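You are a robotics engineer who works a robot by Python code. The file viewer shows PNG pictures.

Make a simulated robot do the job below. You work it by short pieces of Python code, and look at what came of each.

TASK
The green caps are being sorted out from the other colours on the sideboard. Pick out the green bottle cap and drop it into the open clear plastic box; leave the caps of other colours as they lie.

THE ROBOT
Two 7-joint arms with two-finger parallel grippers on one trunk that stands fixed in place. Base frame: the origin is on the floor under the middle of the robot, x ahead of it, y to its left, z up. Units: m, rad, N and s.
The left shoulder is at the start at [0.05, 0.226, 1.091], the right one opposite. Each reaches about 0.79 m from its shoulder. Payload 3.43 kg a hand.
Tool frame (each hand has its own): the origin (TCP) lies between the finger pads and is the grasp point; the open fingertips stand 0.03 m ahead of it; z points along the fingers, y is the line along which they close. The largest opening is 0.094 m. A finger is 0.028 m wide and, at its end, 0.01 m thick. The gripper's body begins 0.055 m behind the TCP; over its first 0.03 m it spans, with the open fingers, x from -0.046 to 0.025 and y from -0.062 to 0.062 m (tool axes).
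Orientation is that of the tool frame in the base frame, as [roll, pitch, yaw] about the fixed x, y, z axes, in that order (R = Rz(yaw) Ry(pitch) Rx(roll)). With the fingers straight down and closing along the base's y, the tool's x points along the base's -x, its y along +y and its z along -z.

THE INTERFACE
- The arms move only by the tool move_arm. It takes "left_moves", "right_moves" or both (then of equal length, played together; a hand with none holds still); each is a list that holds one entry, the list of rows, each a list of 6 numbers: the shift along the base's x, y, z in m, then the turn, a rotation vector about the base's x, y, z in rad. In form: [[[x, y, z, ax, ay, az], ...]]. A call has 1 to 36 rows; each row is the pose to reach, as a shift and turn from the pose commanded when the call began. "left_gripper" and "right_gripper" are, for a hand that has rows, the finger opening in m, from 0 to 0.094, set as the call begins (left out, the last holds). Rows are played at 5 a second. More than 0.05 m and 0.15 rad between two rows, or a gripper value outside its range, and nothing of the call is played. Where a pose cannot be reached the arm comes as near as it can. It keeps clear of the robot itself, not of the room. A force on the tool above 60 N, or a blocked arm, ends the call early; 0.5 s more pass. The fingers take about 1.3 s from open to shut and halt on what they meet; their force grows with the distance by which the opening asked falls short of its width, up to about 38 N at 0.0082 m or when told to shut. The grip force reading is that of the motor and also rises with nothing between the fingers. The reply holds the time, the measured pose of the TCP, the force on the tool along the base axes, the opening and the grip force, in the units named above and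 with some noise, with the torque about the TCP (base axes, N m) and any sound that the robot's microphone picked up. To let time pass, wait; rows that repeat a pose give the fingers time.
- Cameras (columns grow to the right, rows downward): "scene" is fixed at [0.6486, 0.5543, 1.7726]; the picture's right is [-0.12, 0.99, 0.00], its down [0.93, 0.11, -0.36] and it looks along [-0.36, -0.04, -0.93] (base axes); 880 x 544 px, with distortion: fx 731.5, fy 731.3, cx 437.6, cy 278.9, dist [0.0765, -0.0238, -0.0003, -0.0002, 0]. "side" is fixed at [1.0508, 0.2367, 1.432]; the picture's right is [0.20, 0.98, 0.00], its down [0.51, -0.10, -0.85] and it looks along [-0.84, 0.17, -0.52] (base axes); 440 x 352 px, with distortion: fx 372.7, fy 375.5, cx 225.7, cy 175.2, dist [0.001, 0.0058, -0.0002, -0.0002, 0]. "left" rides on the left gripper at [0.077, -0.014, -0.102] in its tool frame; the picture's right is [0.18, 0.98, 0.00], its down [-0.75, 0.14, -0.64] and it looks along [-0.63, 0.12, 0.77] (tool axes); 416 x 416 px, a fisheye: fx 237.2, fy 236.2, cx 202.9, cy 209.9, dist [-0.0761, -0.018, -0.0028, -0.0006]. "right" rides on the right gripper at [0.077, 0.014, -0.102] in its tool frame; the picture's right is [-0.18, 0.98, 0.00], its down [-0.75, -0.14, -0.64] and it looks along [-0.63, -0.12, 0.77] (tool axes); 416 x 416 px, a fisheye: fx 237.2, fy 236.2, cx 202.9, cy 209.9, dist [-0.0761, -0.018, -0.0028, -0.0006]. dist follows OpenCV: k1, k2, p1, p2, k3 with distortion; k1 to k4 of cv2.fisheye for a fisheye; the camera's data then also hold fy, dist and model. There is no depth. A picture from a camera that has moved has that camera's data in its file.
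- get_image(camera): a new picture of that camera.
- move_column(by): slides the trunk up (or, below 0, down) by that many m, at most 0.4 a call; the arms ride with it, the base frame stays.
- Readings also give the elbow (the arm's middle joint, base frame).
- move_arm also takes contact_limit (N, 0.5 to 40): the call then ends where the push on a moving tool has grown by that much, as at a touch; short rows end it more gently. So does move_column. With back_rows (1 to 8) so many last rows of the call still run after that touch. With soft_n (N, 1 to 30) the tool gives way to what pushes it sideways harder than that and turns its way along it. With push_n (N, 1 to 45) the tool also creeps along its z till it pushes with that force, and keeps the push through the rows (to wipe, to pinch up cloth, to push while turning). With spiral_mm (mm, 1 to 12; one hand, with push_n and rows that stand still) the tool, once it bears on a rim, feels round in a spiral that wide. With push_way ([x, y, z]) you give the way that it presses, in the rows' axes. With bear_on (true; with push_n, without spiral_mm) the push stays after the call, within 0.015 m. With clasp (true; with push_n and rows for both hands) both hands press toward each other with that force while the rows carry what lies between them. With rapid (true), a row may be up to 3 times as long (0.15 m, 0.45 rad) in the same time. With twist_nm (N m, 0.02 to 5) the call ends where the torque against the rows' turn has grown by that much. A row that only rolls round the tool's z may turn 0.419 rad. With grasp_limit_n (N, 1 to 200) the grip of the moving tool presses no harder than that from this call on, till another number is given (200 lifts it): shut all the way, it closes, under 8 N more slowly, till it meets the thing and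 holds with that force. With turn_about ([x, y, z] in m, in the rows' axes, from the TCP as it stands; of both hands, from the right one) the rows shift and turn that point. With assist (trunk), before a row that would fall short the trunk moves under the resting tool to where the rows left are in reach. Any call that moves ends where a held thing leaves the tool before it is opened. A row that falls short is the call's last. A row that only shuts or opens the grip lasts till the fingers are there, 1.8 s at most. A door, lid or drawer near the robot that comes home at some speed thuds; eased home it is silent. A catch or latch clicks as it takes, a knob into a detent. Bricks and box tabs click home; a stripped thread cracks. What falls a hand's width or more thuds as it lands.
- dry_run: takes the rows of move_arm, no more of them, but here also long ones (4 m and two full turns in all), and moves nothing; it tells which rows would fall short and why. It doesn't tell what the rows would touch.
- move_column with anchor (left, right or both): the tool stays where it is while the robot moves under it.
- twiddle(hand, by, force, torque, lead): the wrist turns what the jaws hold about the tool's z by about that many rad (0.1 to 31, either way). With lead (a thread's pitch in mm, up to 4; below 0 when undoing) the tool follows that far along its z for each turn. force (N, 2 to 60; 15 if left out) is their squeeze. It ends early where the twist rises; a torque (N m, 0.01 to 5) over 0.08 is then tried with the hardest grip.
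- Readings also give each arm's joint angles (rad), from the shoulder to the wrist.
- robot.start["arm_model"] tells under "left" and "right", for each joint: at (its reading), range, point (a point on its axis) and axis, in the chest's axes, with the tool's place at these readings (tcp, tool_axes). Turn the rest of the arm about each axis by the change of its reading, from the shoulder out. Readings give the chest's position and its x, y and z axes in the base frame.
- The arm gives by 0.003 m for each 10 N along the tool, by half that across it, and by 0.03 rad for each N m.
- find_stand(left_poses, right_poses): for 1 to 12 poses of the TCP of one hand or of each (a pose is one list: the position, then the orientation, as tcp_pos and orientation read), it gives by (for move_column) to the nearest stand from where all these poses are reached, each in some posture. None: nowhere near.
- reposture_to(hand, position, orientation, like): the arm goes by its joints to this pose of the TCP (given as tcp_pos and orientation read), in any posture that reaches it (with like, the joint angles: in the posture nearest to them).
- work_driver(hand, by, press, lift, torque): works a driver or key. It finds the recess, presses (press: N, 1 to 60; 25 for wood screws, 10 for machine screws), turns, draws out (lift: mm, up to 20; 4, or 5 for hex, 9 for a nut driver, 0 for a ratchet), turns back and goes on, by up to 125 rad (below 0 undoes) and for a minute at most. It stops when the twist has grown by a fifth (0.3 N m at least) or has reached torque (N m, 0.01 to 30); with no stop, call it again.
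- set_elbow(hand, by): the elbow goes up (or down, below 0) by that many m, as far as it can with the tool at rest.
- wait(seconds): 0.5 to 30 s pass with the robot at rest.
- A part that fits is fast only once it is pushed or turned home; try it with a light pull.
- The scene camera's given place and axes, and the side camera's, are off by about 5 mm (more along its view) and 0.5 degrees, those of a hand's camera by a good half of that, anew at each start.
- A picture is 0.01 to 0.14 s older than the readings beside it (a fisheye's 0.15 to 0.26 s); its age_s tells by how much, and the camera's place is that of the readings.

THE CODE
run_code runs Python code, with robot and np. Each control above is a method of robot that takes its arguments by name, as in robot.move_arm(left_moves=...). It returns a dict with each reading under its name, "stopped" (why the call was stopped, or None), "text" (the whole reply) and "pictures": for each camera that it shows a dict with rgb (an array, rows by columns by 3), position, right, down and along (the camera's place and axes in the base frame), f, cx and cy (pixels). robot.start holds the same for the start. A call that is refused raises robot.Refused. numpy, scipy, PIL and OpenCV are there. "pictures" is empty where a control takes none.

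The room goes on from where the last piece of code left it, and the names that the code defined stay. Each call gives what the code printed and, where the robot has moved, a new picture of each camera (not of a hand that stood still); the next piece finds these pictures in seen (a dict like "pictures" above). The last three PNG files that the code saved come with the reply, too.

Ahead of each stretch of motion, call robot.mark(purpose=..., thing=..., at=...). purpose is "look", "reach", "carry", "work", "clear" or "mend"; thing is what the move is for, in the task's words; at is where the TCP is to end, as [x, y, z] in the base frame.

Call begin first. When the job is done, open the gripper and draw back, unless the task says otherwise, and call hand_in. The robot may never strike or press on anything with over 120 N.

Request:
begin()

```text
The code runs in /workdir/runs/start0.
clock: 0.0
left_tcp_pos: [0.3058, 0.3242, 1.1612]
left_orientation: [3.141, 0.001, -3.14]
left_contact_force: [0.7, 0.2, 0.7]
left_wrist_torque: [0.01, -0.01, 0.03]
left_finger_gap: 0.0941
left_finger_force: 0.1
left_joint angles: [0.094, 2.244, 0.412, 1.913, 2.388, -1.737, 0.531]
left_elbow: [0.0495, 0.4584, 1.2873]
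right_tcp_pos: [0.4068, 0.0383, 1.0904]
right_orientation: [3.141, 0.001, -3.141]
right_contact_force: [-0.7, 0.0, -0.9]
right_wrist_torque: [-0.01, -0.01, 0.01]
right_finger_gap: 0.0942
right_finger_force: 0.0
right_joint angles: [1.857, 0.082, -1.304, 1.398, -1.326, 1.895, -1.747]
right_elbow: [0.3403, -0.2305, 1.1839]
trunk travel left (down, up): [-0.119, 0.148]
chest position: [-0.0005, 0.0005, 1.0918]
chest axes: [[1.0, -0.0002, 0.0], [0.0002, 1.0, 0.0], [0.0, 0.0, 1.0]]
at 0 s; pictures: scene, right, left, side
```

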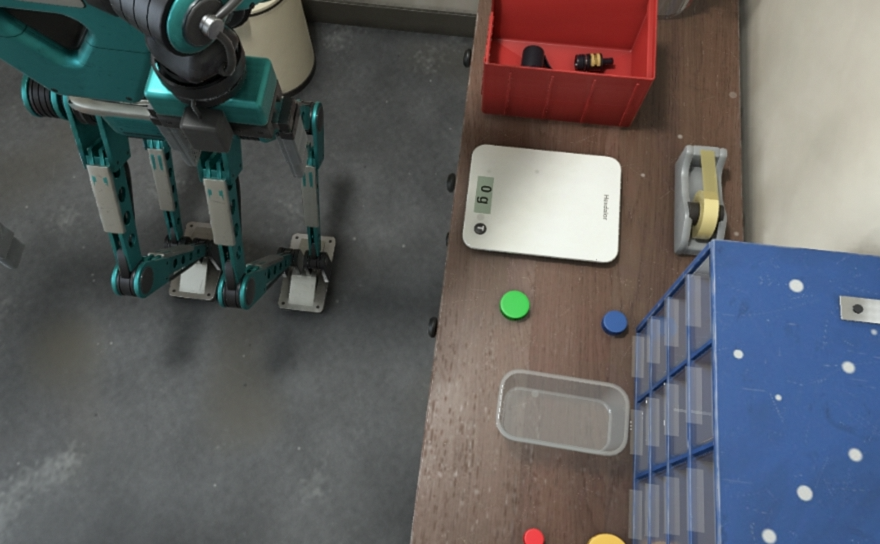

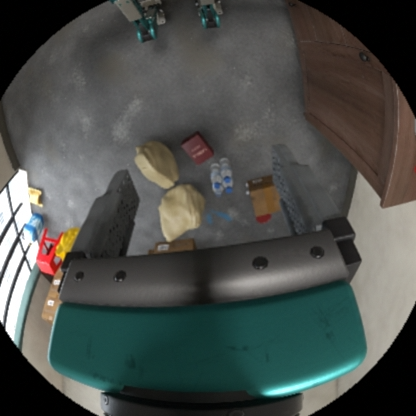

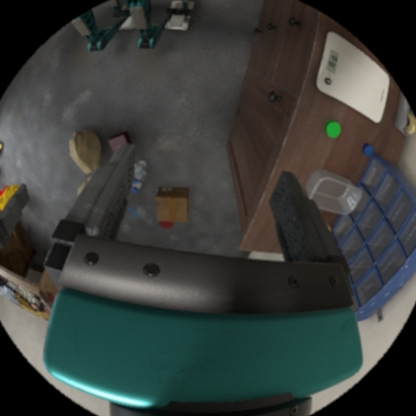

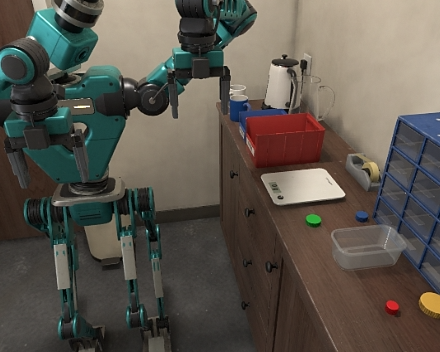

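```python
import cv2, json
from PIL import Image
P=robot.start['pictures']
for k,v in P.items():
    print(k,{a:(b if a!='rgb' else b.shape) for a,b in v.items()})
print(robot.start.keys())
print(robot.start['arm_model'])
def crop(p,box,s,name):
    im=Image.fromarray(p['rgb']).crop(box); im=im.resize((im.width*s,im.height*s),Image.BICUBIC); im.save(name)
crop(P['scene'],(460,260,680,480),5,'a.png')
crop(P['side'],(280,180,440,320),6,'b.png')
crop(P['left'],(280,90,416,240),6,'c.png')
```

```text
scene {'position': array([0.6486, 0.5543, 1.7726]), 'right': array([-0.1227,  0.9924,  0.    ]), 'down': array([ 0.9258,  0.1145, -0.3602]), 'along': array([-0.3574, -0.0442, -0.9329]), 'f': 731.5, 'cx': 437.6, 'cy': 278.9, 'fy': 731.3, 'dist': array([ 0.0765, -0.0238, -0.0003, -0.0002,  0.    ]), 'model': 'radial', 'age_s': 0.128, 'rgb': (544, 880, 3)}
right {'position': array([0.331 , 0.0528, 1.1919]), 'right': array([0.1847, 0.9828, 0.0013]), 'down': array([ 0.753 , -0.1423,  0.6425]), 'along': array([ 0.6316, -0.1176, -0.7662]), 'f': 237.2, 'cx': 202.9, 'cy': 209.9, 'fy': 236.2, 'dist': array([-0.0761, -0.018 , -0.0028, -0.0006]), 'model': 'fisheye', 'age_s': 0.179, 'rgb': (416, 416, 3)}
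left {'position': array([0.2274, 0.3104, 1.2621]), 'right': array([-1.870e-01,  9.824e-01, -4.000e-04]), 'down': array([0.7515, 0.1433, 0.644 ]), 'along': array([ 0.6327,  0.1201, -0.7651]), 'f': 237.2, 'cx': 202.9, 'cy': 209.9, 'fy': 236.2, 'dist': array([-0.0761, -0.018 , -0.0028, -0.0006]), 'model': 'fisheye', 'age_s': 0.203, 'rgb': (416, 416, 3)}
side {'position': array([1.0508, 0.2367, 1.432 ]), 'right': array([0.1955, 0.9807, 0.    ]), 'down': array([ 0.5133, -0.1023, -0.8521]), 'along': array([-0.8356,  0.1665, -0.5234]), 'f': 372.7, 'cx': 225.7, 'cy': 175.2, 'fy': 375.5, 'dist': array([ 0.001 ,  0.0058, -0.0002, -0.0002,  0.    ]), 'model': 'radial', 'age_s': 0.127, 'rgb': (352, 440, 3)}
dict_keys(['stopped', 'text', 'clock', 'left_tcp_pos', 'left_orientation', 'left_contact_force', 'left_wrist_torque', 'left_finger_gap', 'left_finger_force', 'left_joint angles', 'left_elbow', 'right_tcp_pos', 'right_orientation', 'right_contact_force', 'right_wrist_torque', 'right_finger_gap', 'right_finger_force', 'right_joint angles', 'right_elbow', 'trunk travel left (down, up)', 'chest position', 'chest axes', 'pictures', 'arm_model'])
{'left': {'at': [0.09495, 2.24502, 0.41172, 1.91306, 2.38744, -1.73678, 0.53023], 'range': [[-1.15192, 2.96706], [-0.40143, 2.56563], [-2.56563, 2.56563], [0.03491, 2.51327], [-2.86234, 2.86234], [-2.00713, 2.00713], [-3.00197, 3.00197]], 'point': [[0.05, 0.1612, 0.0], [0.05, 0.2256, 0.0], [0.0446, 0.2968, 0.0566], [0.0497, 0.4579, 0.1968], [0.1346, 0.4242, 0.2268], [0.3048, 0.3247, 0.2601], [0.3049, 0.3247, 0.2051]], 'axis': [[0.0, -1.0, 0.0], [0.9955, 0.0, 0.0948], [0.0592, -0.7812, -0.6215], [0.4662, 0.5721, -0.6747], [-0.8514, 0.4975, -0.1664], [-0.5044, -0.8635, -0.0005], [-0.0013, 0.0002, 1.0]], 'slides': [False, False, False, False, False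, False, False], 'tcp': [0.305, 0.3247, 0.0701], 'tool_axes': [[-1.0, -0.0015, -0.0013], [-0.0015, 1.0, -0.0002], [0.0013, -0.0002, -1.0]]}, 'right': {'at': [1.85738, 0.08221, -1.30394, 1.39818, -1.32575, 1.89543, -1.74673], 'range': [[-1.15192, 2.96706], [-0.40143, 2.56563], [-2.56563, 2.56563], [0.03491, 2.51327], [-2.86234, 2.86234], [-2.00713, 2.00713], [-3.00197, 3.00197]], 'point': [[0.05, -0.1612, 0.0], [0.05, -0.2256, 0.0], [0.1371, -0.2331, 0.0257], [0.3404, -0.2313, 0.0911], [0.3749, -0.1485, 0.1258], [0.4079, 0.038, 0.1897], [0.408, 0.0381, 0.1347]], 'axis': [[0.0, -1.0, 0.0], [0.2827, 0.0, -0.9592], [0.956, -0.0821, 0.2818], [-0.2935, -0.2629, 0.9191], [0.1655, 0.933, 0.3197], [-0.9846, 0.1748, -0.0004], [0.0005, 0.0006, -1.0]], 'slides': [False, False, False, False, False, False, False], 'tcp': [0.408, 0.0381, -0.0003], 'tool_axes': [[-1.0, -0.0002, -0.0005], [-0.0002, 1.0, 0.0006], [0.0005, 0.0006, -1.0]]}}
at 0 s; pictures: a.png, b.png, c.png
```

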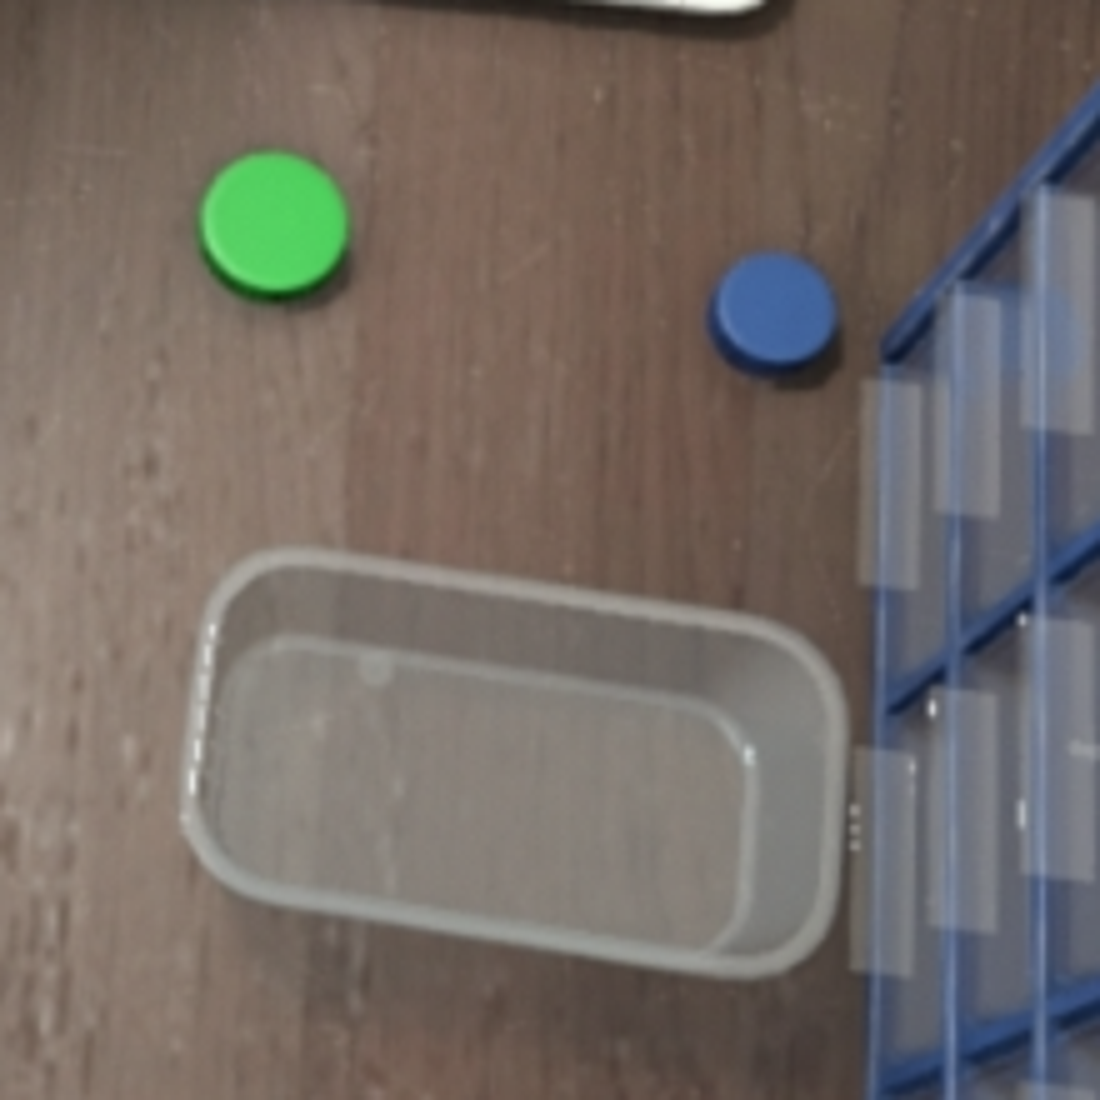

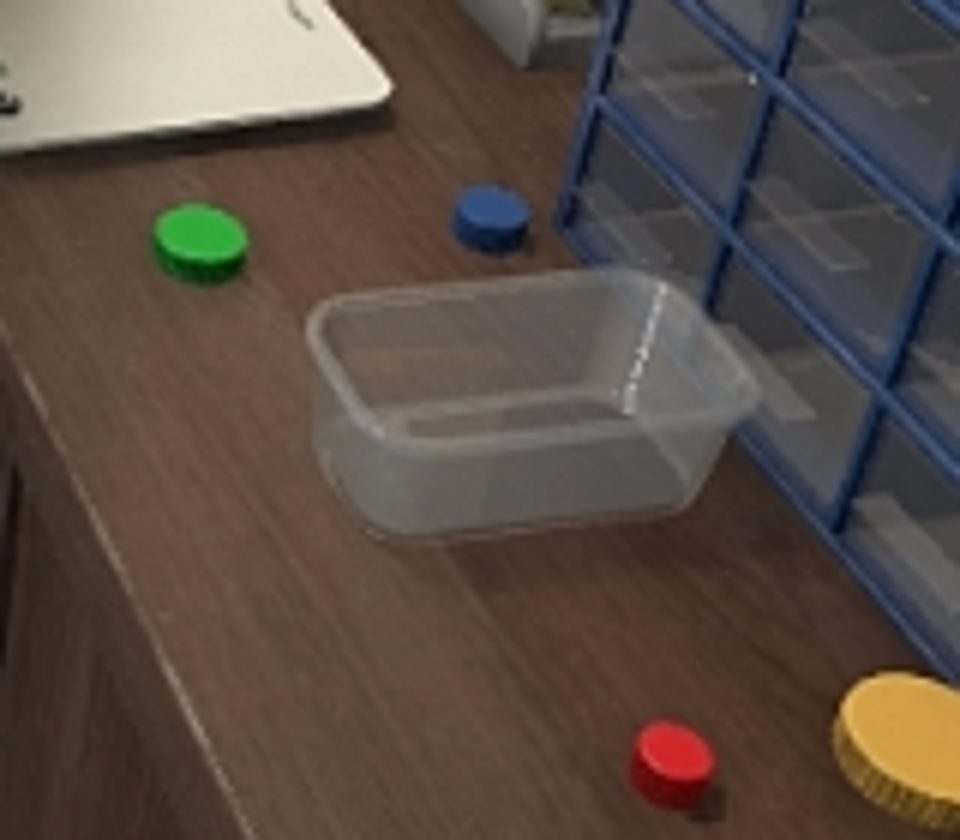

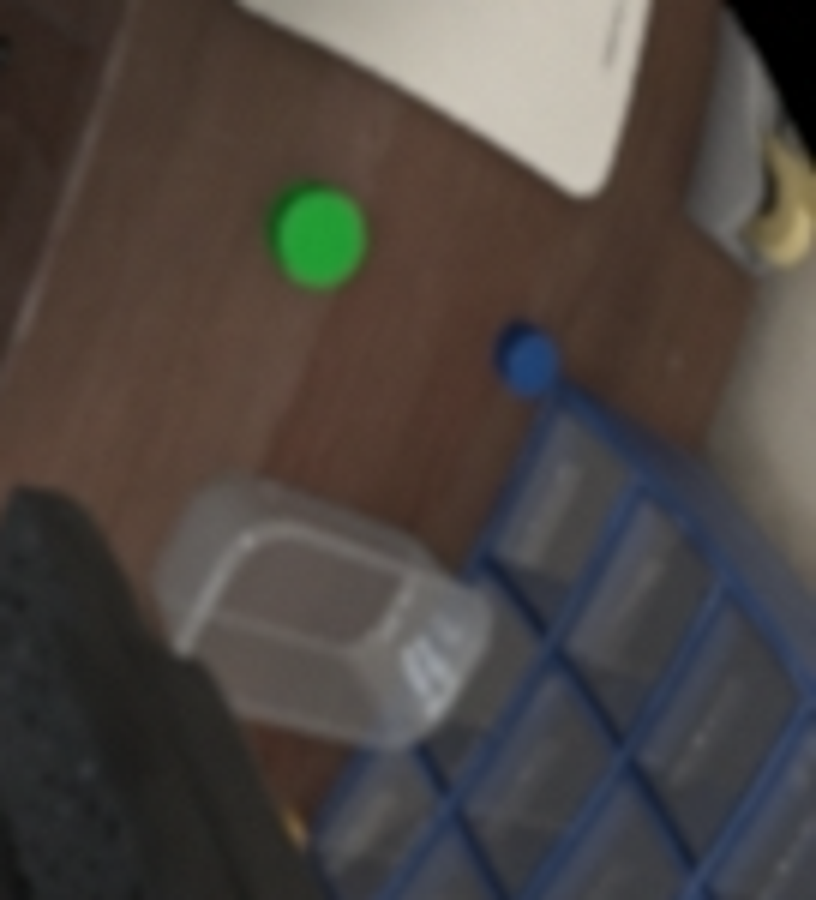

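```python
def K(p): return np.array([[p['f'],0,p['cx']],[0,p['fy'],p['cy']],[0,0,1.]])
def Rm(p): return np.array([p['right'],p['down'],p['along']]).T
def ray(p,uv):
    a=np.array([[uv]],float)
    if p['model']=='fisheye': n=cv2.fisheye.undistortPoints(a,K(p),np.array(p['dist']))[0,0]
    else: n=cv2.undistortPoints(a,K(p),np.array(p['dist']))[0,0]
    d=Rm(p)@np.array([n[0],n[1],1]); return np.array(p['position']),d/np.linalg.norm(d)
def proj(p,X):
    X=np.atleast_2d(X); c=(X-p['position'])@Rm(p)
    if p['model']=='fisheye': return cv2.fisheye.projectPoints(c[None].astype(float),np.zeros(3),np.zeros(3),K(p),np.array(p['dist']))[0][0]
    return cv2.projectPoints(c.astype(float),np.zeros(3),np.zeros(3),K(p),np.array(p['dist']))[0][:,0]
def tri(rs):
    A=np.zeros((3,3));b=np.zeros(3)
    for o,d in rs:
        M=np.eye(3)-np.outer(d,d);A+=M;b+=M@o
    X=np.linalg.solve(A,b)
    return X.round(4),[round(float(np.linalg.norm(np.cross(X-o,d))),4) for o,d in rs]
def onz(p,uv,z):
    o,d=ray(p,uv); return o+d*(z-o[2])/d[2]
def cs(x,y): return (460+(x+.5)/5-.5,260+(y+.5)/5-.5)
def cd(x,y): return (280+(x+.5)/6-.5,180+(y+.5)/6-.5)
def cl(x,y): return (280+(x+.5)/6-.5,90+(y+.5)/6-.5)
S,D,L=P['scene'],P['side'],P['left']
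print('green',tri([ray(S,cs(275,222)),ray(D,cd(201,234)),ray(L,cl(322,239))]), tri([ray(S,cs(275,222)),ray(D,cd(201,234))]))
print('blue',tri([ray(S,cs(777,309)),ray(D,cd(492,207)),ray(L,cl(531,364))]))
print('red',tri([ray(S,(534,537)),ray(D,cd(674,749))]))
g,_=tri([ray(S,cs(275,222)),ray(D,cd(201,234)),ray(L,cl(322,239))])
print('dia',np.linalg.norm(onz(S,cs(201,222),g[2])-onz(S,cs(349,222),g[2])))
for z in [0.85,0.86,.87,.88,.89,.90,.91]:
    print(z,[onz(S,cs(*u),z)[:2].round(3) for u in [(235,572),(820,660),(805,950),(208,868)]],[onz(D,cd(*u),z)[:2].round(3) for u in [(320,308),(650,274),(748,405),(395,442)]])
print('cab top corner',tri([ray(S,(714,240)),ray(D,(399,116))]))
print('cab bottom corner',tri([ray(S,cs(888,355)),ray(D,cd(560,225))]))
```

```text
green (array([0.3092, 0.6238, 0.808 ]), [0.0071, 0.0058, 0.0039]) (array([0.3029, 0.6246, 0.7985]), [0.0053, 0.0053])
blue (array([0.3183, 0.7614, 0.8096]), [0.0069, 0.0059, 0.0038])
red (array([0.6058, 0.6728, 0.8006]), [0.0045, 0.0045])
dia 0.04118923408453606
0.85 [array([0.414, 0.615]), array([0.418, 0.764]), array([0.491, 0.762]), array([0.49 , 0.615])] [array([0.421, 0.625]), array([0.428, 0.766]), array([0.505, 0.759]), array([0.497, 0.619])]
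0.86 [array([0.417, 0.614]), array([0.421, 0.761]), array([0.493, 0.76 ]), array([0.492, 0.614])] [array([0.432, 0.618]), array([0.438, 0.757]), array([0.514, 0.75 ]), array([0.507, 0.613])]
0.87 [array([0.419, 0.613]), array([0.423, 0.759]), array([0.495, 0.757]), array([0.493, 0.613])] [array([0.443, 0.612]), array([0.449, 0.748]), array([0.524, 0.741]), array([0.516, 0.606])]
0.88 [array([0.422, 0.613]), array([0.426, 0.757]), array([0.496, 0.755]), array([0.495, 0.613])] [array([0.454, 0.605]), array([0.46 , 0.739]), array([0.533, 0.732]), array([0.526, 0.599])]
0.89 [array([0.424, 0.612]), array([0.428, 0.754]), array([0.498, 0.753]), array([0.497, 0.612])] [array([0.464, 0.598]), array([0.47, 0.73]), array([0.543, 0.724]), array([0.535, 0.593])]
0.9 [array([0.427, 0.611]), array([0.431, 0.752]), array([0.5  , 0.751]), array([0.499, 0.611])] [array([0.475, 0.592]), array([0.481, 0.721]), array([0.552, 0.715]), array([0.545, 0.586])]
0.91 [array([0.43 , 0.611]), array([0.433, 0.75 ]), array([0.501, 0.748]), array([0.5  , 0.611])] [array([0.486, 0.585]), array([0.492, 0.712]), array([0.561, 0.706]), array([0.554, 0.58 ])]
cab top corner (array([0.3128, 0.8   , 1.0861]), [0.0059, 0.0059])
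cab bottom corner (array([0.3172, 0.7978, 0.7878]), [0.0051, 0.0051])
at 0 s; pictures: none, as the robot has not moved
```

```python
p0=np.array(robot.start['left_tcp_pos'])
way=[[0.307,0.622,0.90],[0.307,0.622,0.822],[0.32,0.63,0.92],[0.457,0.675,0.92],[0.457,0.675,0.85]]
rows=[list(np.array(w)-p0)+[0,0,0] for w in way]
print(robot.dry_run(left_moves=[rows])['text'])
for u in [(464,245),(612,263),(620,160),(475,146)]: print('scale',onz(S,u,0.81).round(3))
for u in [(441,300),(411,540)]: print('edge',onz(S,u,0.79).round(3))
```

```text
left hand would fall short: row 4, 5 (row 4: the arm is stretched; short by 0.007 m and 0.0 rad; no clear posture reaches the last pose from here; it does with the tool turned by [0.524, 0.0, 0.0] rad about the base axes; with assist the robot looks for a place from which the rows are in reach)
scale [0.223 0.54  0.81 ]
scale [0.226 0.751 0.81 ]
scale [0.057 0.756 0.81 ]
scale [0.059 0.538 0.81 ]
edge [0.304 0.517 0.79 ]
edge [0.625 0.518 0.79 ]
at 0 s; pictures: scene, side
```

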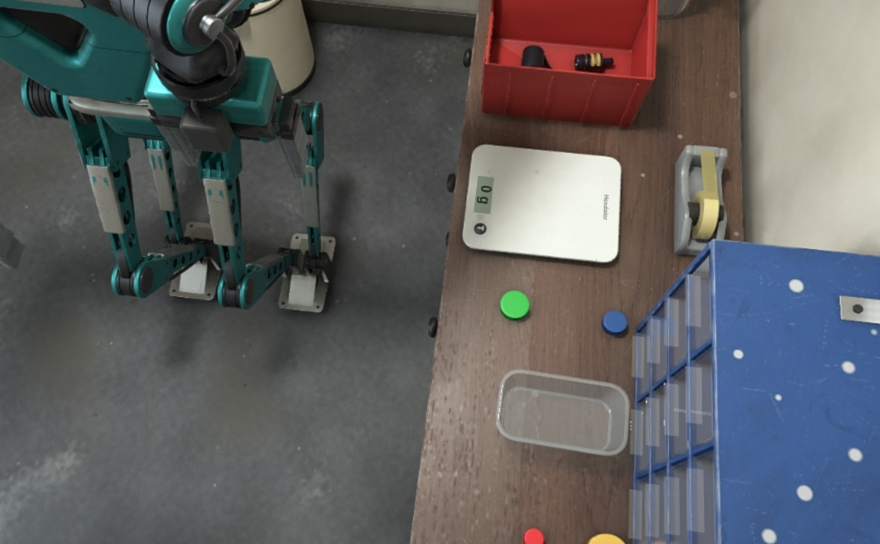

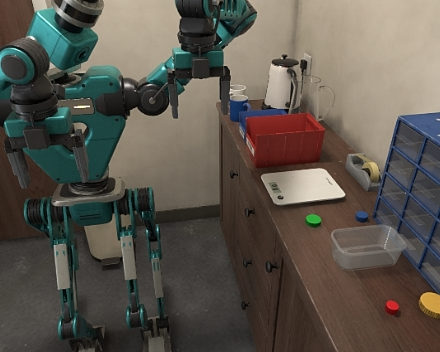

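```python
for t in [0.15,0.25,0.35]:
    way=[[0.307,0.622,0.90,0],[0.307,0.622,0.822,0],[0.32,0.63,0.92,0],[0.457,0.67,0.92,t],[0.457,0.675,0.85,t],[0.44,0.63,0.98,t]]
    rows=[list(np.array(w[:3])-p0)+[w[3],0,0] for w in way]
    print(t,robot.dry_run(left_moves=[rows])['text'])
```

```text
0.15 every row is in reach
0.25 every row is in reach
0.35 every row is in reach
at 0 s; pictures: scene, side
```

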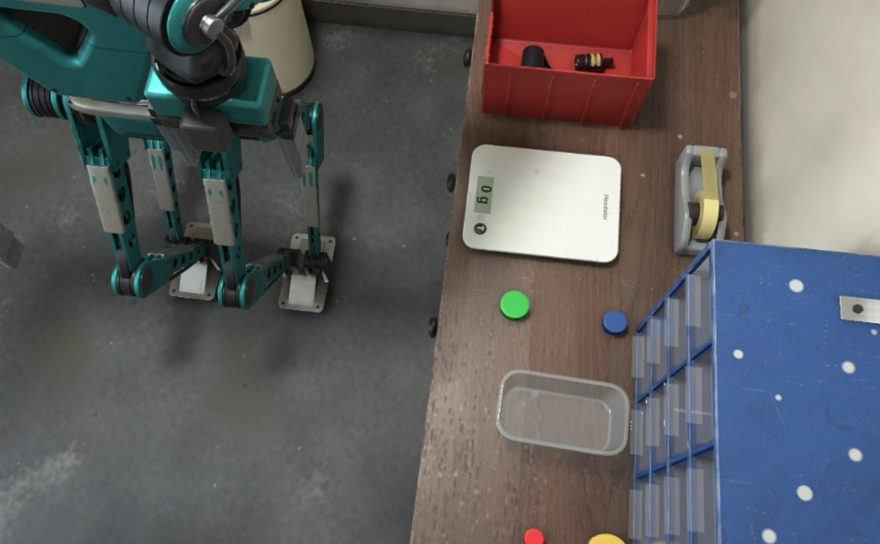

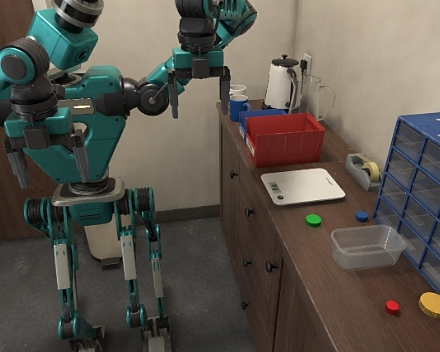

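```python
from math import comb
def bez(ctrl,n):
    ctrl=np.array(ctrl,float);m=len(ctrl)-1
    T=np.linspace(0,1,400)
    C=sum(comb(m,i)*((1-T)**(m-i)*T**i)[:,None]*ctrl[i] for i in range(m+1))
    s=np.r_[0,np.cumsum(np.linalg.norm(np.diff(C[:,:3],axis=0),axis=1))]
    u=np.arange(1,n+1)/n; u=(3*u**2-2*u**3)*s[-1]
    return np.array([np.interp(u,s,C[:,k]) for k in range(C.shape[1])]).T-ctrl[0]
def six(p,r=(0,0,0)): return list(p)+list(r)
pre=np.array([0.307,0.622,0.885])
rows=bez([six(p0),six([0.307,0.615,1.03]),six(pre)],14)
print(np.linalg.norm(np.diff(rows[:,:3],axis=0),axis=1).max())
robot.mark(purpose='reach',thing='green bottle cap',at=[0.307,0.622,0.823])
r=robot.move_arm(left_moves=[rows.tolist()],left_gripper=0.07)
print(r['text'])
```

```text
0.04517984554495592
clock: 3.2
left_tcp_pos: [0.3064, 0.6221, 0.8842]
left_orientation: [3.141, 0.0, -3.14]
left_contact_force: [-0.4, -0.1, -0.4]
left_wrist_torque: [0.01, -0.01, 0.01]
left_finger_gap: 0.0698
left_finger_force: 0.1
left_joint angles: [0.527, 1.787, -0.812, 1.457, 1.794, -1.323, -0.276]
left_elbow: [0.0364, 0.5254, 1.1407]
right_tcp_pos: [0.4069, 0.0382, 1.0905]
right_orientation: [3.141, 0.001, -3.141]
right_contact_force: [0.7, 0.6, -0.4]
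right_wrist_torque: [-0.02, 0.01, 0.03]
right_finger_gap: 0.0942
right_finger_force: 0.0
right_joint angles: [1.857, 0.082, -1.304, 1.398, -1.325, 1.895, -1.747]
right_elbow: [0.3403, -0.2305, 1.1839]
left joints allow a turn about the tool's z of: [2.618, -3.316]
trunk travel left (down, up): [-0.119, 0.148]
chest position: [-0.0005, 0.0005, 1.0917]
chest axes: [[1.0, 0.0, 0.0], [0.0, 1.0, 0.0], [0.0, 0.0, 1.0]]
at 3 s; pictures: scene, left, side
```

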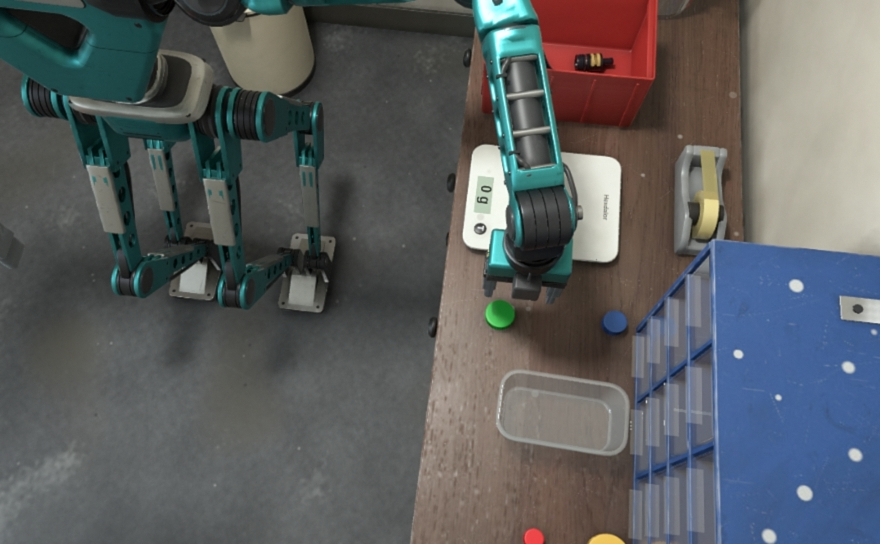

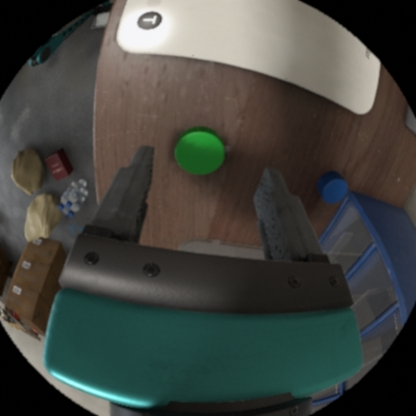

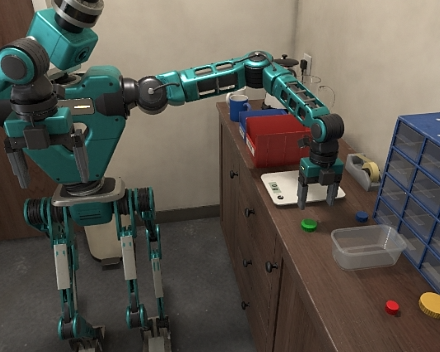

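```python
def gmask(p):
    a=p['rgb'].astype(int)
    m=((a[...,1]>a[...,0]+35)&(a[...,1]>a[...,2]+35)).astype(np.uint8)
    n,l,st,c=cv2.connectedComponentsWithStats(m)
    return [(c[i].round(1),st[i]) for i in range(1,n) if st[i,4]>20]
P1=dict(seen)
P2={}
for k in ['scene','side','left']:
    P2[k]=robot.get_image(camera=k)['pictures'][k]
    print(k,gmask(P[k]),gmask(P1[k]),gmask(P2[k]))
print({a:b for a,b in P2['left'].items() if a!='rgb'})
crop(P2['scene'],(460,260,680,480),5,'a.png')
crop(P2['side'],(280,180,440,320),6,'b.png')
crop(P2['left'],(130,90,370,270),5,'c.png')
```

```text
scene [(array([514.3, 304.6]), array([500, 290,  30,  30, 707], dtype=int32))] [(array([499.1, 314.1]), array([485, 300,  30,  29, 685], dtype=int32))] [(array([459. , 339.4]), array([444, 325,  31,  30, 736], dtype=int32))]
side [(array([312.7, 219.6]), array([306, 214,  15,  12, 146], dtype=int32))] [(array([307.9, 224.9]), array([301, 220,  15,  11, 139], dtype=int32))] [(array([295.5, 237.3]), array([288, 231,  17,  14, 184], dtype=int32))]
left [(array([332.3, 128.8]), array([325, 121,  16,  17, 214], dtype=int32))] [(array([199.4, 151. ]), array([ 175,  128,   49,   46, 1730], dtype=int32))] [(array([158. , 180.7]), array([147, 160,  23,  39, 601], dtype=int32))]
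{'position': array([0.2276, 0.6087, 0.987 ]), 'right': array([-1.846e-01,  9.828e-01, -5.000e-04]), 'down': array([0.7528, 0.1418, 0.6428]), 'along': array([ 0.6318,  0.1183, -0.766 ]), 'f': 237.2, 'cx': 202.9, 'cy': 209.9, 'fy': 236.2, 'dist': array([-0.0761, -0.018 , -0.0028, -0.0006]), 'model': 'fisheye', 'age_s': 0.207}
at 4 s; pictures: a.png, b.png, c.png
```

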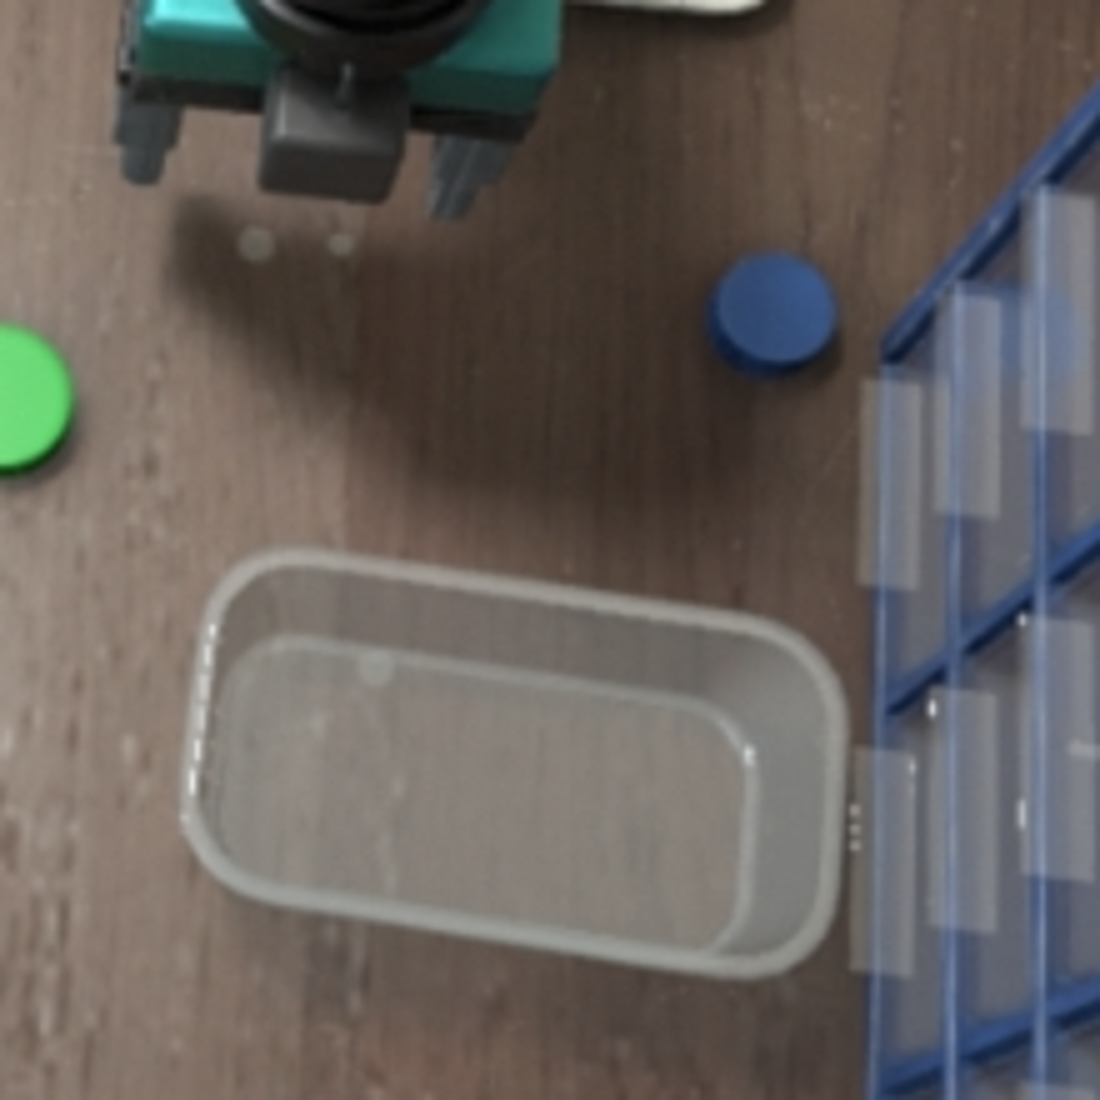

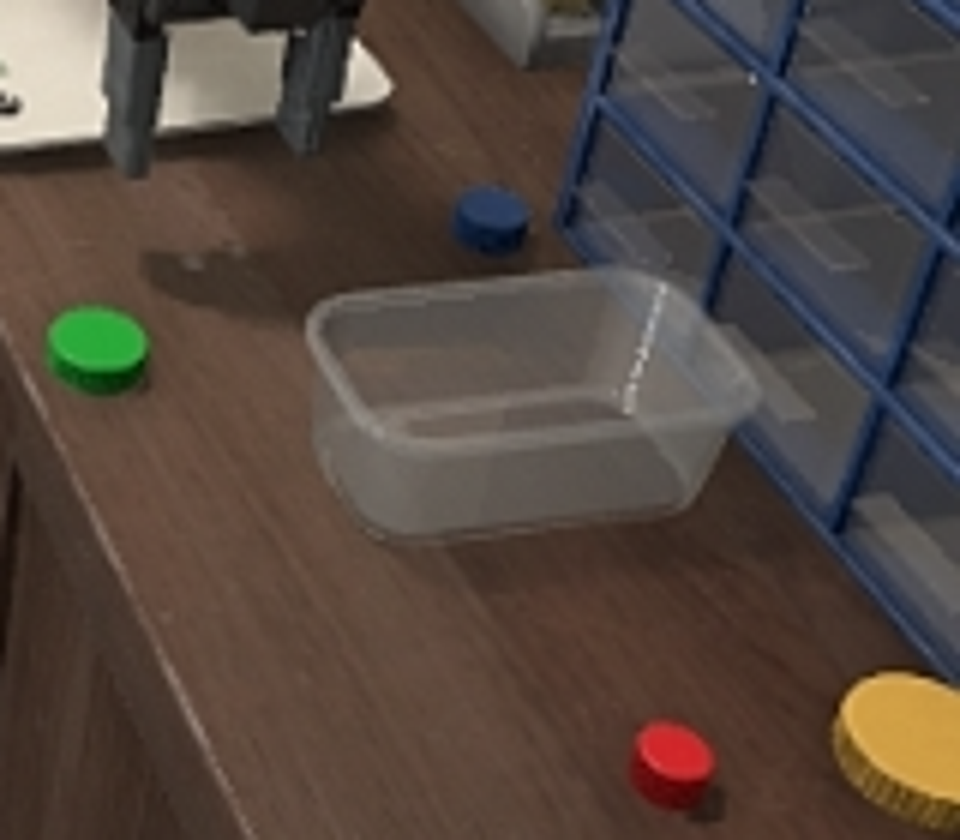

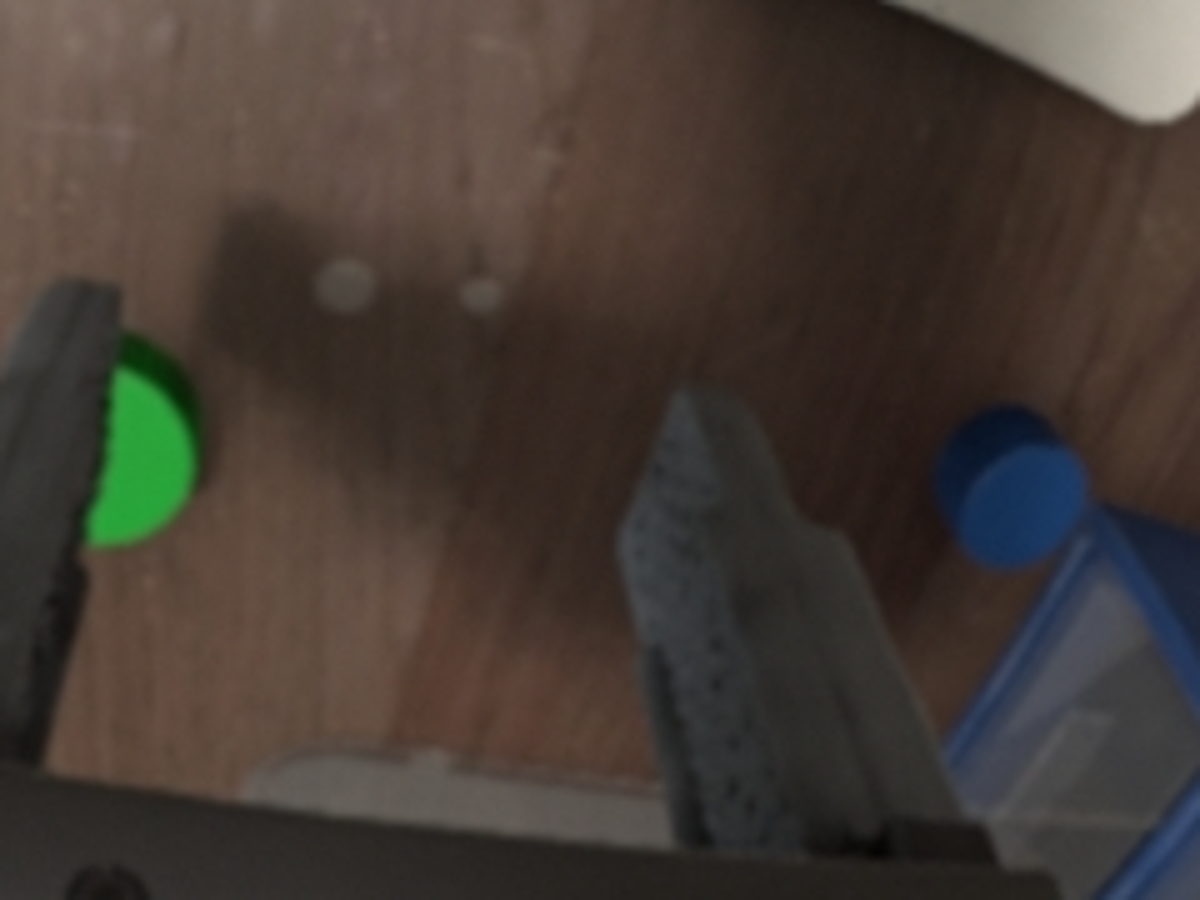

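```python
P3={}
for k in ['scene','side','left']:
    rr=robot.get_image(camera=k);P3[k]=rr['pictures'][k]
    print(k,gmask(P2[k]),gmask(P3[k]),rr.get('clock'))
L2=P2['left']
def c2(x,y): return (130+(x+.5)/5-.5,90+(y+.5)/5-.5)
print('spot1',tri([ray(S,cs(256,244)),ray(D,cd(193,262)),ray(L2,c2(345,286))]),tri([ray(S,cs(256,244)),ray(L2,c2(345,286))]),tri([ray(D,cd(193,262)),ray(L2,c2(345,286))]))
print('spot2',tri([ray(S,cs(341,244)),ray(D,cd(238,250)),ray(L2,c2(482,296))]))
print('blue',tri([ray(S,cs(777,309)),ray(D,cd(492,207)),ray(L,cl(531,364)),ray(L2,c2(1023,505))]),tri([ray(L,cl(531,364)),ray(L2,c2(1023,505))]))
print('green',tri([ray(S,(459,338.6)),ray(D,cd(98,336))]))
tcp=np.array(r['left_tcp_pos'])
for s in [-1,1]:
    pts=np.array([tcp+[dx,s*dy,-0.03] for dx in (-0.007,0.007) for dy in (0.035,0.045)])
    print(s,'scene',((proj(S,pts)-[460,260]+.5)*5).round(),'side',((proj(D,pts)-[280,180]+.5)*6).round(),'left',((proj(L2,pts)-[130,90]+.5)*5).round())
crop(P3['scene'],(420,270,570,380),7,'a.png')
crop(P3['side'],(275,190,345,255),14,'b.png')
crop(P3['left'],(120,135,200,215),12,'c.png')
```

```text
scene [(array([459. , 339.4]), array([444, 325,  31,  30, 736], dtype=int32))] [(array([459. , 339.4]), array([444, 325,  31,  30, 736], dtype=int32))] None
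side [(array([295.5, 237.3]), array([288, 231,  17,  14, 184], dtype=int32))] [(array([295.6, 237.3]), array([288, 231,  17,  14, 186], dtype=int32))] None
left [(array([158. , 180.7]), array([147, 160,  23,  39, 601], dtype=int32))] [(array([157.9, 180.8]), array([147, 161,  23,  38, 593], dtype=int32))] None
spot1 (array([0.3123, 0.6195, 0.7941]), [0.0075, 0.0055, 0.0031]) (array([0.3096, 0.6178, 0.8063]), [0.0026, 0.0026]) (array([0.3165, 0.6214, 0.7912]), [0.0001, 0.0001])
spot2 (array([0.3092, 0.6431, 0.7948]), [0.0072, 0.0051, 0.0034])
blue (array([0.3193, 0.7611, 0.8117]), [0.0072, 0.0067, 0.0021, 0.0028]) (array([0.3197, 0.7618, 0.8143]), [0.0003, 0.0003])
green (array([0.3635, 0.5526, 0.8016]), [0.005, 0.005])
-1 scene [[172. 139.]
 [135. 135.]
 [167. 188.]
 [130. 184.]] side [[122. 136.]
 [101. 138.]
 [134. 154.]
 [112. 157.]] left [[ 97. 333.]
 [ 22. 324.]
 [ 90. 424.]
 [ 19. 415.]]
1 scene [[434. 169.]
 [471. 174.]
 [430. 218.]
 [468. 223.]] side [[270. 118.]
 [291. 115.]
 [284. 136.]
 [305. 133.]] left [[626. 419.]
 [694. 432.]
 [596. 502.]
 [662. 514.]]
at 4 s; pictures: a.png, b.png, c.png
```

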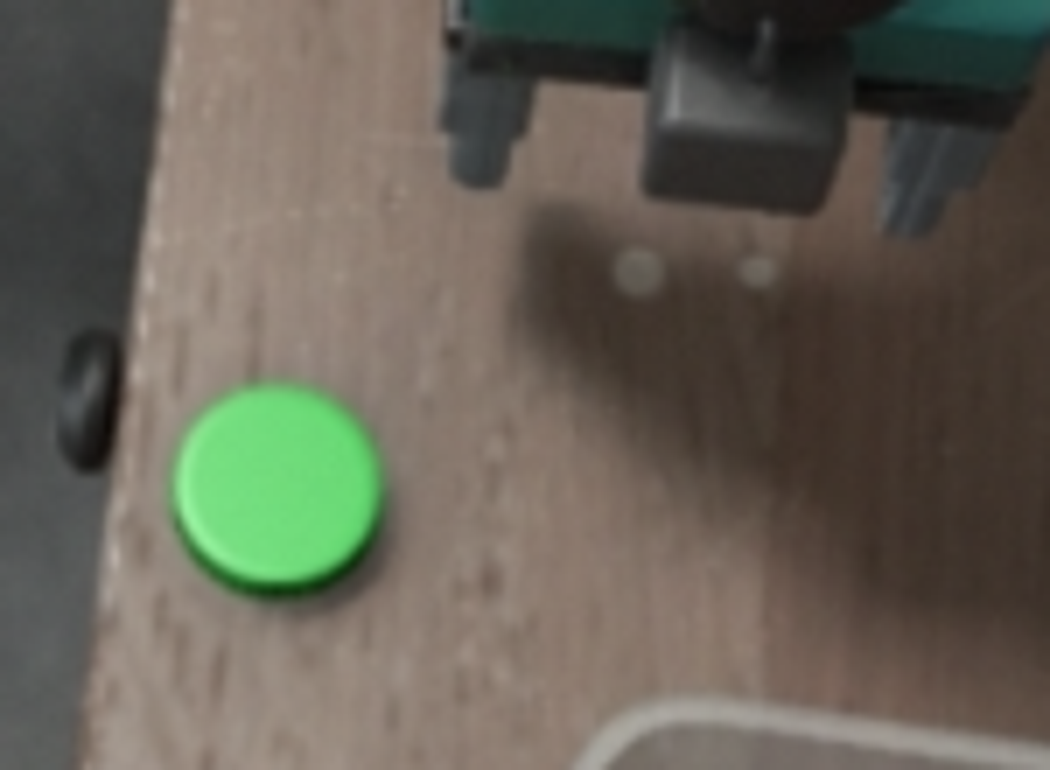

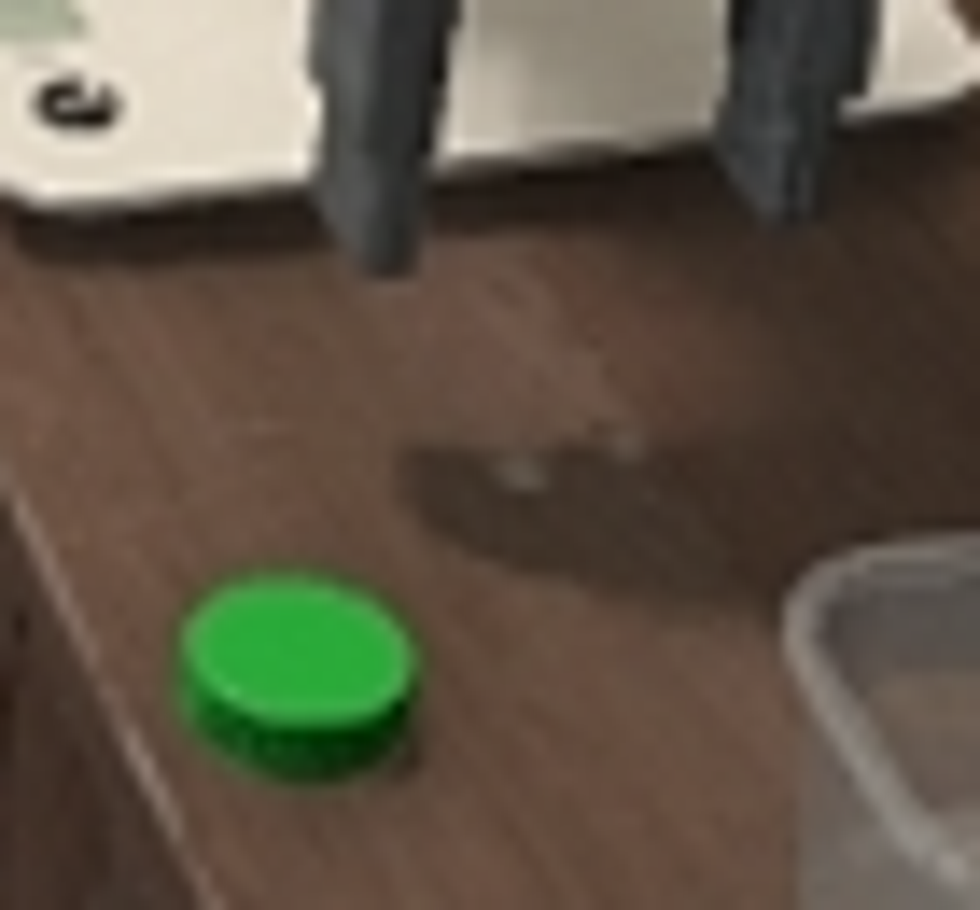

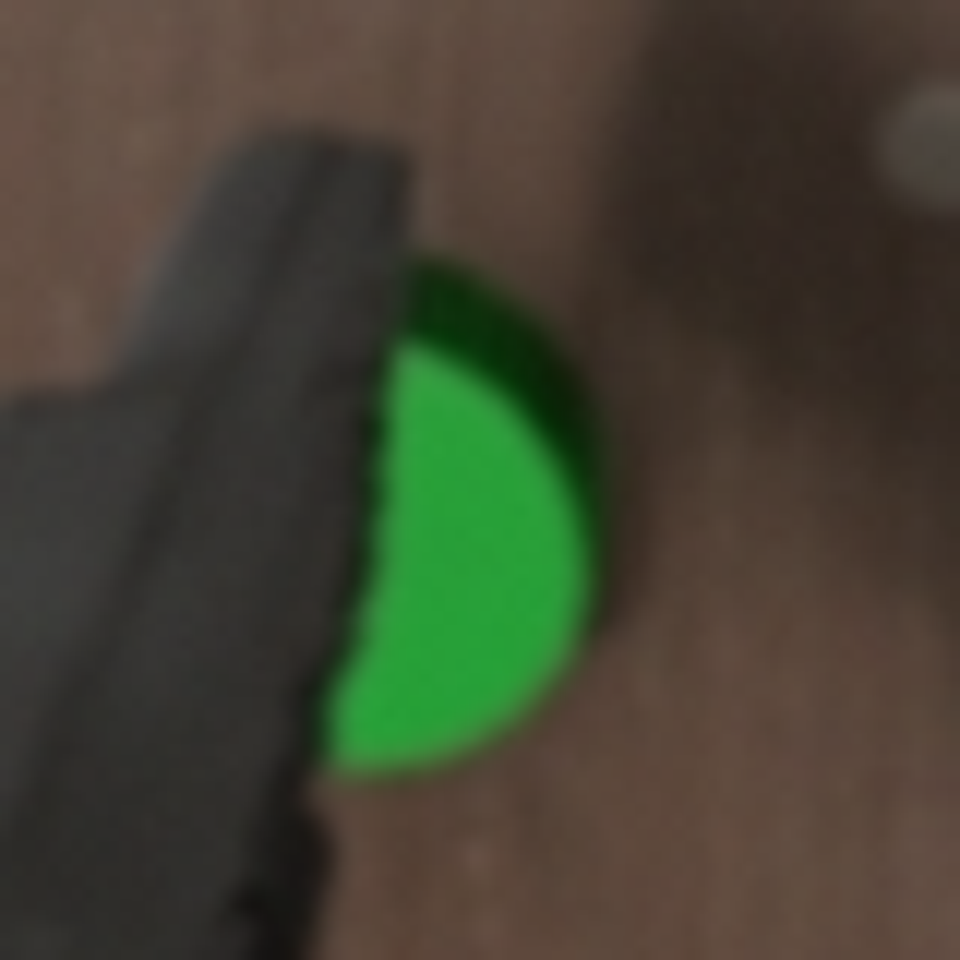

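```python
from scipy.optimize import least_squares
from scipy.spatial.transform import Rotation as Ro
def adj(p,e):
    q=dict(p);R=Rm(p);q['position']=np.array(p['position'])+R@e[:3]
    R2=R@Ro.from_rotvec(e[3:]).as_matrix();q['right'],q['down'],q['along']=R2.T;return q
cams={'S':(S,0),'D':(D,1),'L':(L,2),'L2':(L2,2)}
obs={'g0':{'S':cs(275,222),'D':cd(201,234),'L':cl(322,239)},
'blue':{'S':cs(777,309),'D':cd(492,207),'L':cl(531,364),'L2':c2(1023,505)},
's1':{'S':cs(256,244),'D':cd(193,262),'L2':c2(345,286)},
's2':{'S':cs(341,244),'D':cd(238,250),'L2':c2(482,296)},
'red':{'S':(534,537),'D':cd(674,749)},
'g1':{'S':(420+279.5/7-.5,270+484.5/7-.5),'D':(275+298.5/14-.5,190+651.5/14-.5)}}
names=list(obs)
X0=np.array([tri([ray(cams[c][0],u) for c,u in obs[n].items()])[0] for n in names])
arc=[(120+(x+.5)/12-.5,135+(y+.5)/12-.5) for x,y in [(405,340),(500,385),(565,475),(593,580),(560,680),(470,755),(370,775)]]
def res(v):
    E=v[:18].reshape(3,6);w=v[18];rad=v[19];X=v[20:].reshape(-1,3)
    C={k:adj(p,E[i]) for k,(p,i) in cams.items()}
    o=[]
    for n,x in zip(names,X):
        for c,u in obs[n].items(): o+=list((proj(C[c],x)[0]-u)/0.4)
    for s,us,ud,ul in [(-1,cs(142,183),cd(130,176),c2(86,282)),(1,cs(450,217),cd(303,154),c2(709,394))]:
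        o+=list((proj(C['S'],tcp+[w,s*.0395,-.03])[0]-us)/0.7)+list((proj(C['D'],tcp+[w,s*.0395,-.03])[0]-ud)/0.7)+list((proj(C['L2'],tcp+[-w,s*.0395,-.03])[0]-ul)/1.5)
    g=X[names.index('g1')]
    for u in arc: o.append((np.linalg.norm(onz(C['L2'],u,g[2])-g)-rad)/0.0007)
    o.append((rad-0.0203)/0.0005);o.append((w-.011)/.004)
    o+=list(E[0]/[.004,.004,.007,.006,.006,.006])+list(E[1]/[.004,.004,.007,.006,.006,.006])+list(E[2]/[.0025,.0025,.004,.004,.004,.004])
    return np.array(o)
sol=least_squares(res,np.r_[np.zeros(18),.01,.02,X0.ravel()],x_scale=0.005)
sd=np.sqrt(np.diag(np.linalg.inv(sol.jac.T@sol.jac)))
print(sol.cost,sol.x[:18].reshape(3,6).round(4),sol.x[18:20])
for n,x,s in zip(names,sol.x[20:].reshape(-1,3),sd[20:].reshape(-1,3)): print(n,x.round(4),s.round(4))
E=sol.x[:18].reshape(3,6);Sa,Da=adj(S,E[0]),adj(D,E[1])
for z in [0.84,0.85,.86]:
    print(z,[onz(Sa,cs(*u),z)[:2].round(3) for u in [(235,572),(820,660),(805,950),(208,868)]],[onz(Da,cd(*u),z)[:2].round(3) for u in [(320,308),(650,274),(748,405),(395,442)]])
```

```text
317.79324265481324 [[ 0.0032  0.0029  0.0333 -0.0081  0.0022 -0.0198]
 [ 0.0002  0.0038  0.0131  0.0018 -0.002  -0.0181]
 [-0.0043  0.0013 -0.0072  0.0042 -0.0112  0.0056]] [0.0139084  0.02628325]
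g0 [0.3109 0.623  0.8078] [0.0009 0.0007 0.0021]
blue [0.3196 0.7563 0.8169] [0.0007 0.001  0.0018]
s1 [0.314  0.6162 0.7959] [0.0006 0.0006 0.0019]
s2 [0.3109 0.6403 0.7965] [0.0006 0.0006 0.0019]
red [0.5995 0.6766 0.8032] [0.0017 0.0014 0.003 ]
g1 [0.3625 0.5615 0.7916] [0.0007 0.0007 0.0018]
0.84 [array([0.416, 0.62 ]), array([0.417, 0.766]), array([0.488, 0.766]), array([0.489, 0.622])] [array([0.403, 0.632]), array([0.406, 0.776]), array([0.484, 0.77 ]), array([0.48 , 0.627])]
0.85 [array([0.418, 0.62 ]), array([0.419, 0.764]), array([0.489, 0.763]), array([0.491, 0.621])] [array([0.414, 0.625]), array([0.417, 0.767]), array([0.494, 0.761]), array([0.49, 0.62])]
0.86 [array([0.421, 0.619]), array([0.422, 0.761]), array([0.491, 0.761]), array([0.493, 0.62 ])] [array([0.425, 0.618]), array([0.428, 0.758]), array([0.503, 0.752]), array([0.499, 0.613])]
at 4 s; pictures: none, as the robot has not moved
```

```python
print(res(sol.x).round(1))
print([onz(L2,u,0.808)[:2].round(4) for u in arc])
print(onz(S,obs['g1']['S'],0.808),onz(D,obs['g1']['D'],0.808))
print(onz(S,obs['g0']['S'],0.808),onz(D,obs['g0']['D'],0.808),onz(L,obs['g0']['L'],0.808))
print([proj(L2,onz(L2,u,0.808))[0]-u for u in arc])
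```

```text
[-0.3  0.3  0.4 -0.3  0.2 -0.4  1.1  1.4  0.  -3.6  1.7 -0.2 -2.  -0.9
 -6.1 -0.1 -2.7 -0.6  4.8  1.  -3.7  0.4 -1.2 -0.2  2.8  0.4  0.8  0.8
 -1.7 -0.4 11.  -2.4  3.8  6.2 -2.4 -1.5  1.5 -1.4  4.8  1.1 -2.6  0.8
  1.4 -0.5 -1.2 -1.2 -0.7  2.8  3.8  5.1  4.5  2.3 -1.  12.   0.7  0.8
  0.7  4.8 -1.4  0.4 -3.3  0.1  1.   1.9  0.3 -0.3 -3.  -1.7  0.5 -1.8
  1.1 -2.8  1.4]
[array([0.3305, 0.584 ]), array([0.3332, 0.5914]), array([0.3402, 0.5969]), array([0.3493, 0.6   ]), array([0.3591, 0.5984]), array([0.3677, 0.5919]), array([0.3712, 0.5838])]
[0.36255787 0.54904855 0.808     ] [0.37569657 0.55221405 0.808     ]
[0.30311746 0.61971367 0.808     ] [0.31784558 0.6226593  0.808     ] [0.31109495 0.62819244 0.808     ]
[array([-0.00187335, -0.00550169]), array([-0.00119347, -0.00462809]), array([-0.00036426, -0.00360847]), array([ 0.00039718, -0.00268759]), array([ 0.00084102, -0.00216567]), array([ 0.00084752, -0.00217243]), array([ 0.00046528, -0.00264463])]
at 4 s; pictures: none, as the robot has not moved
```

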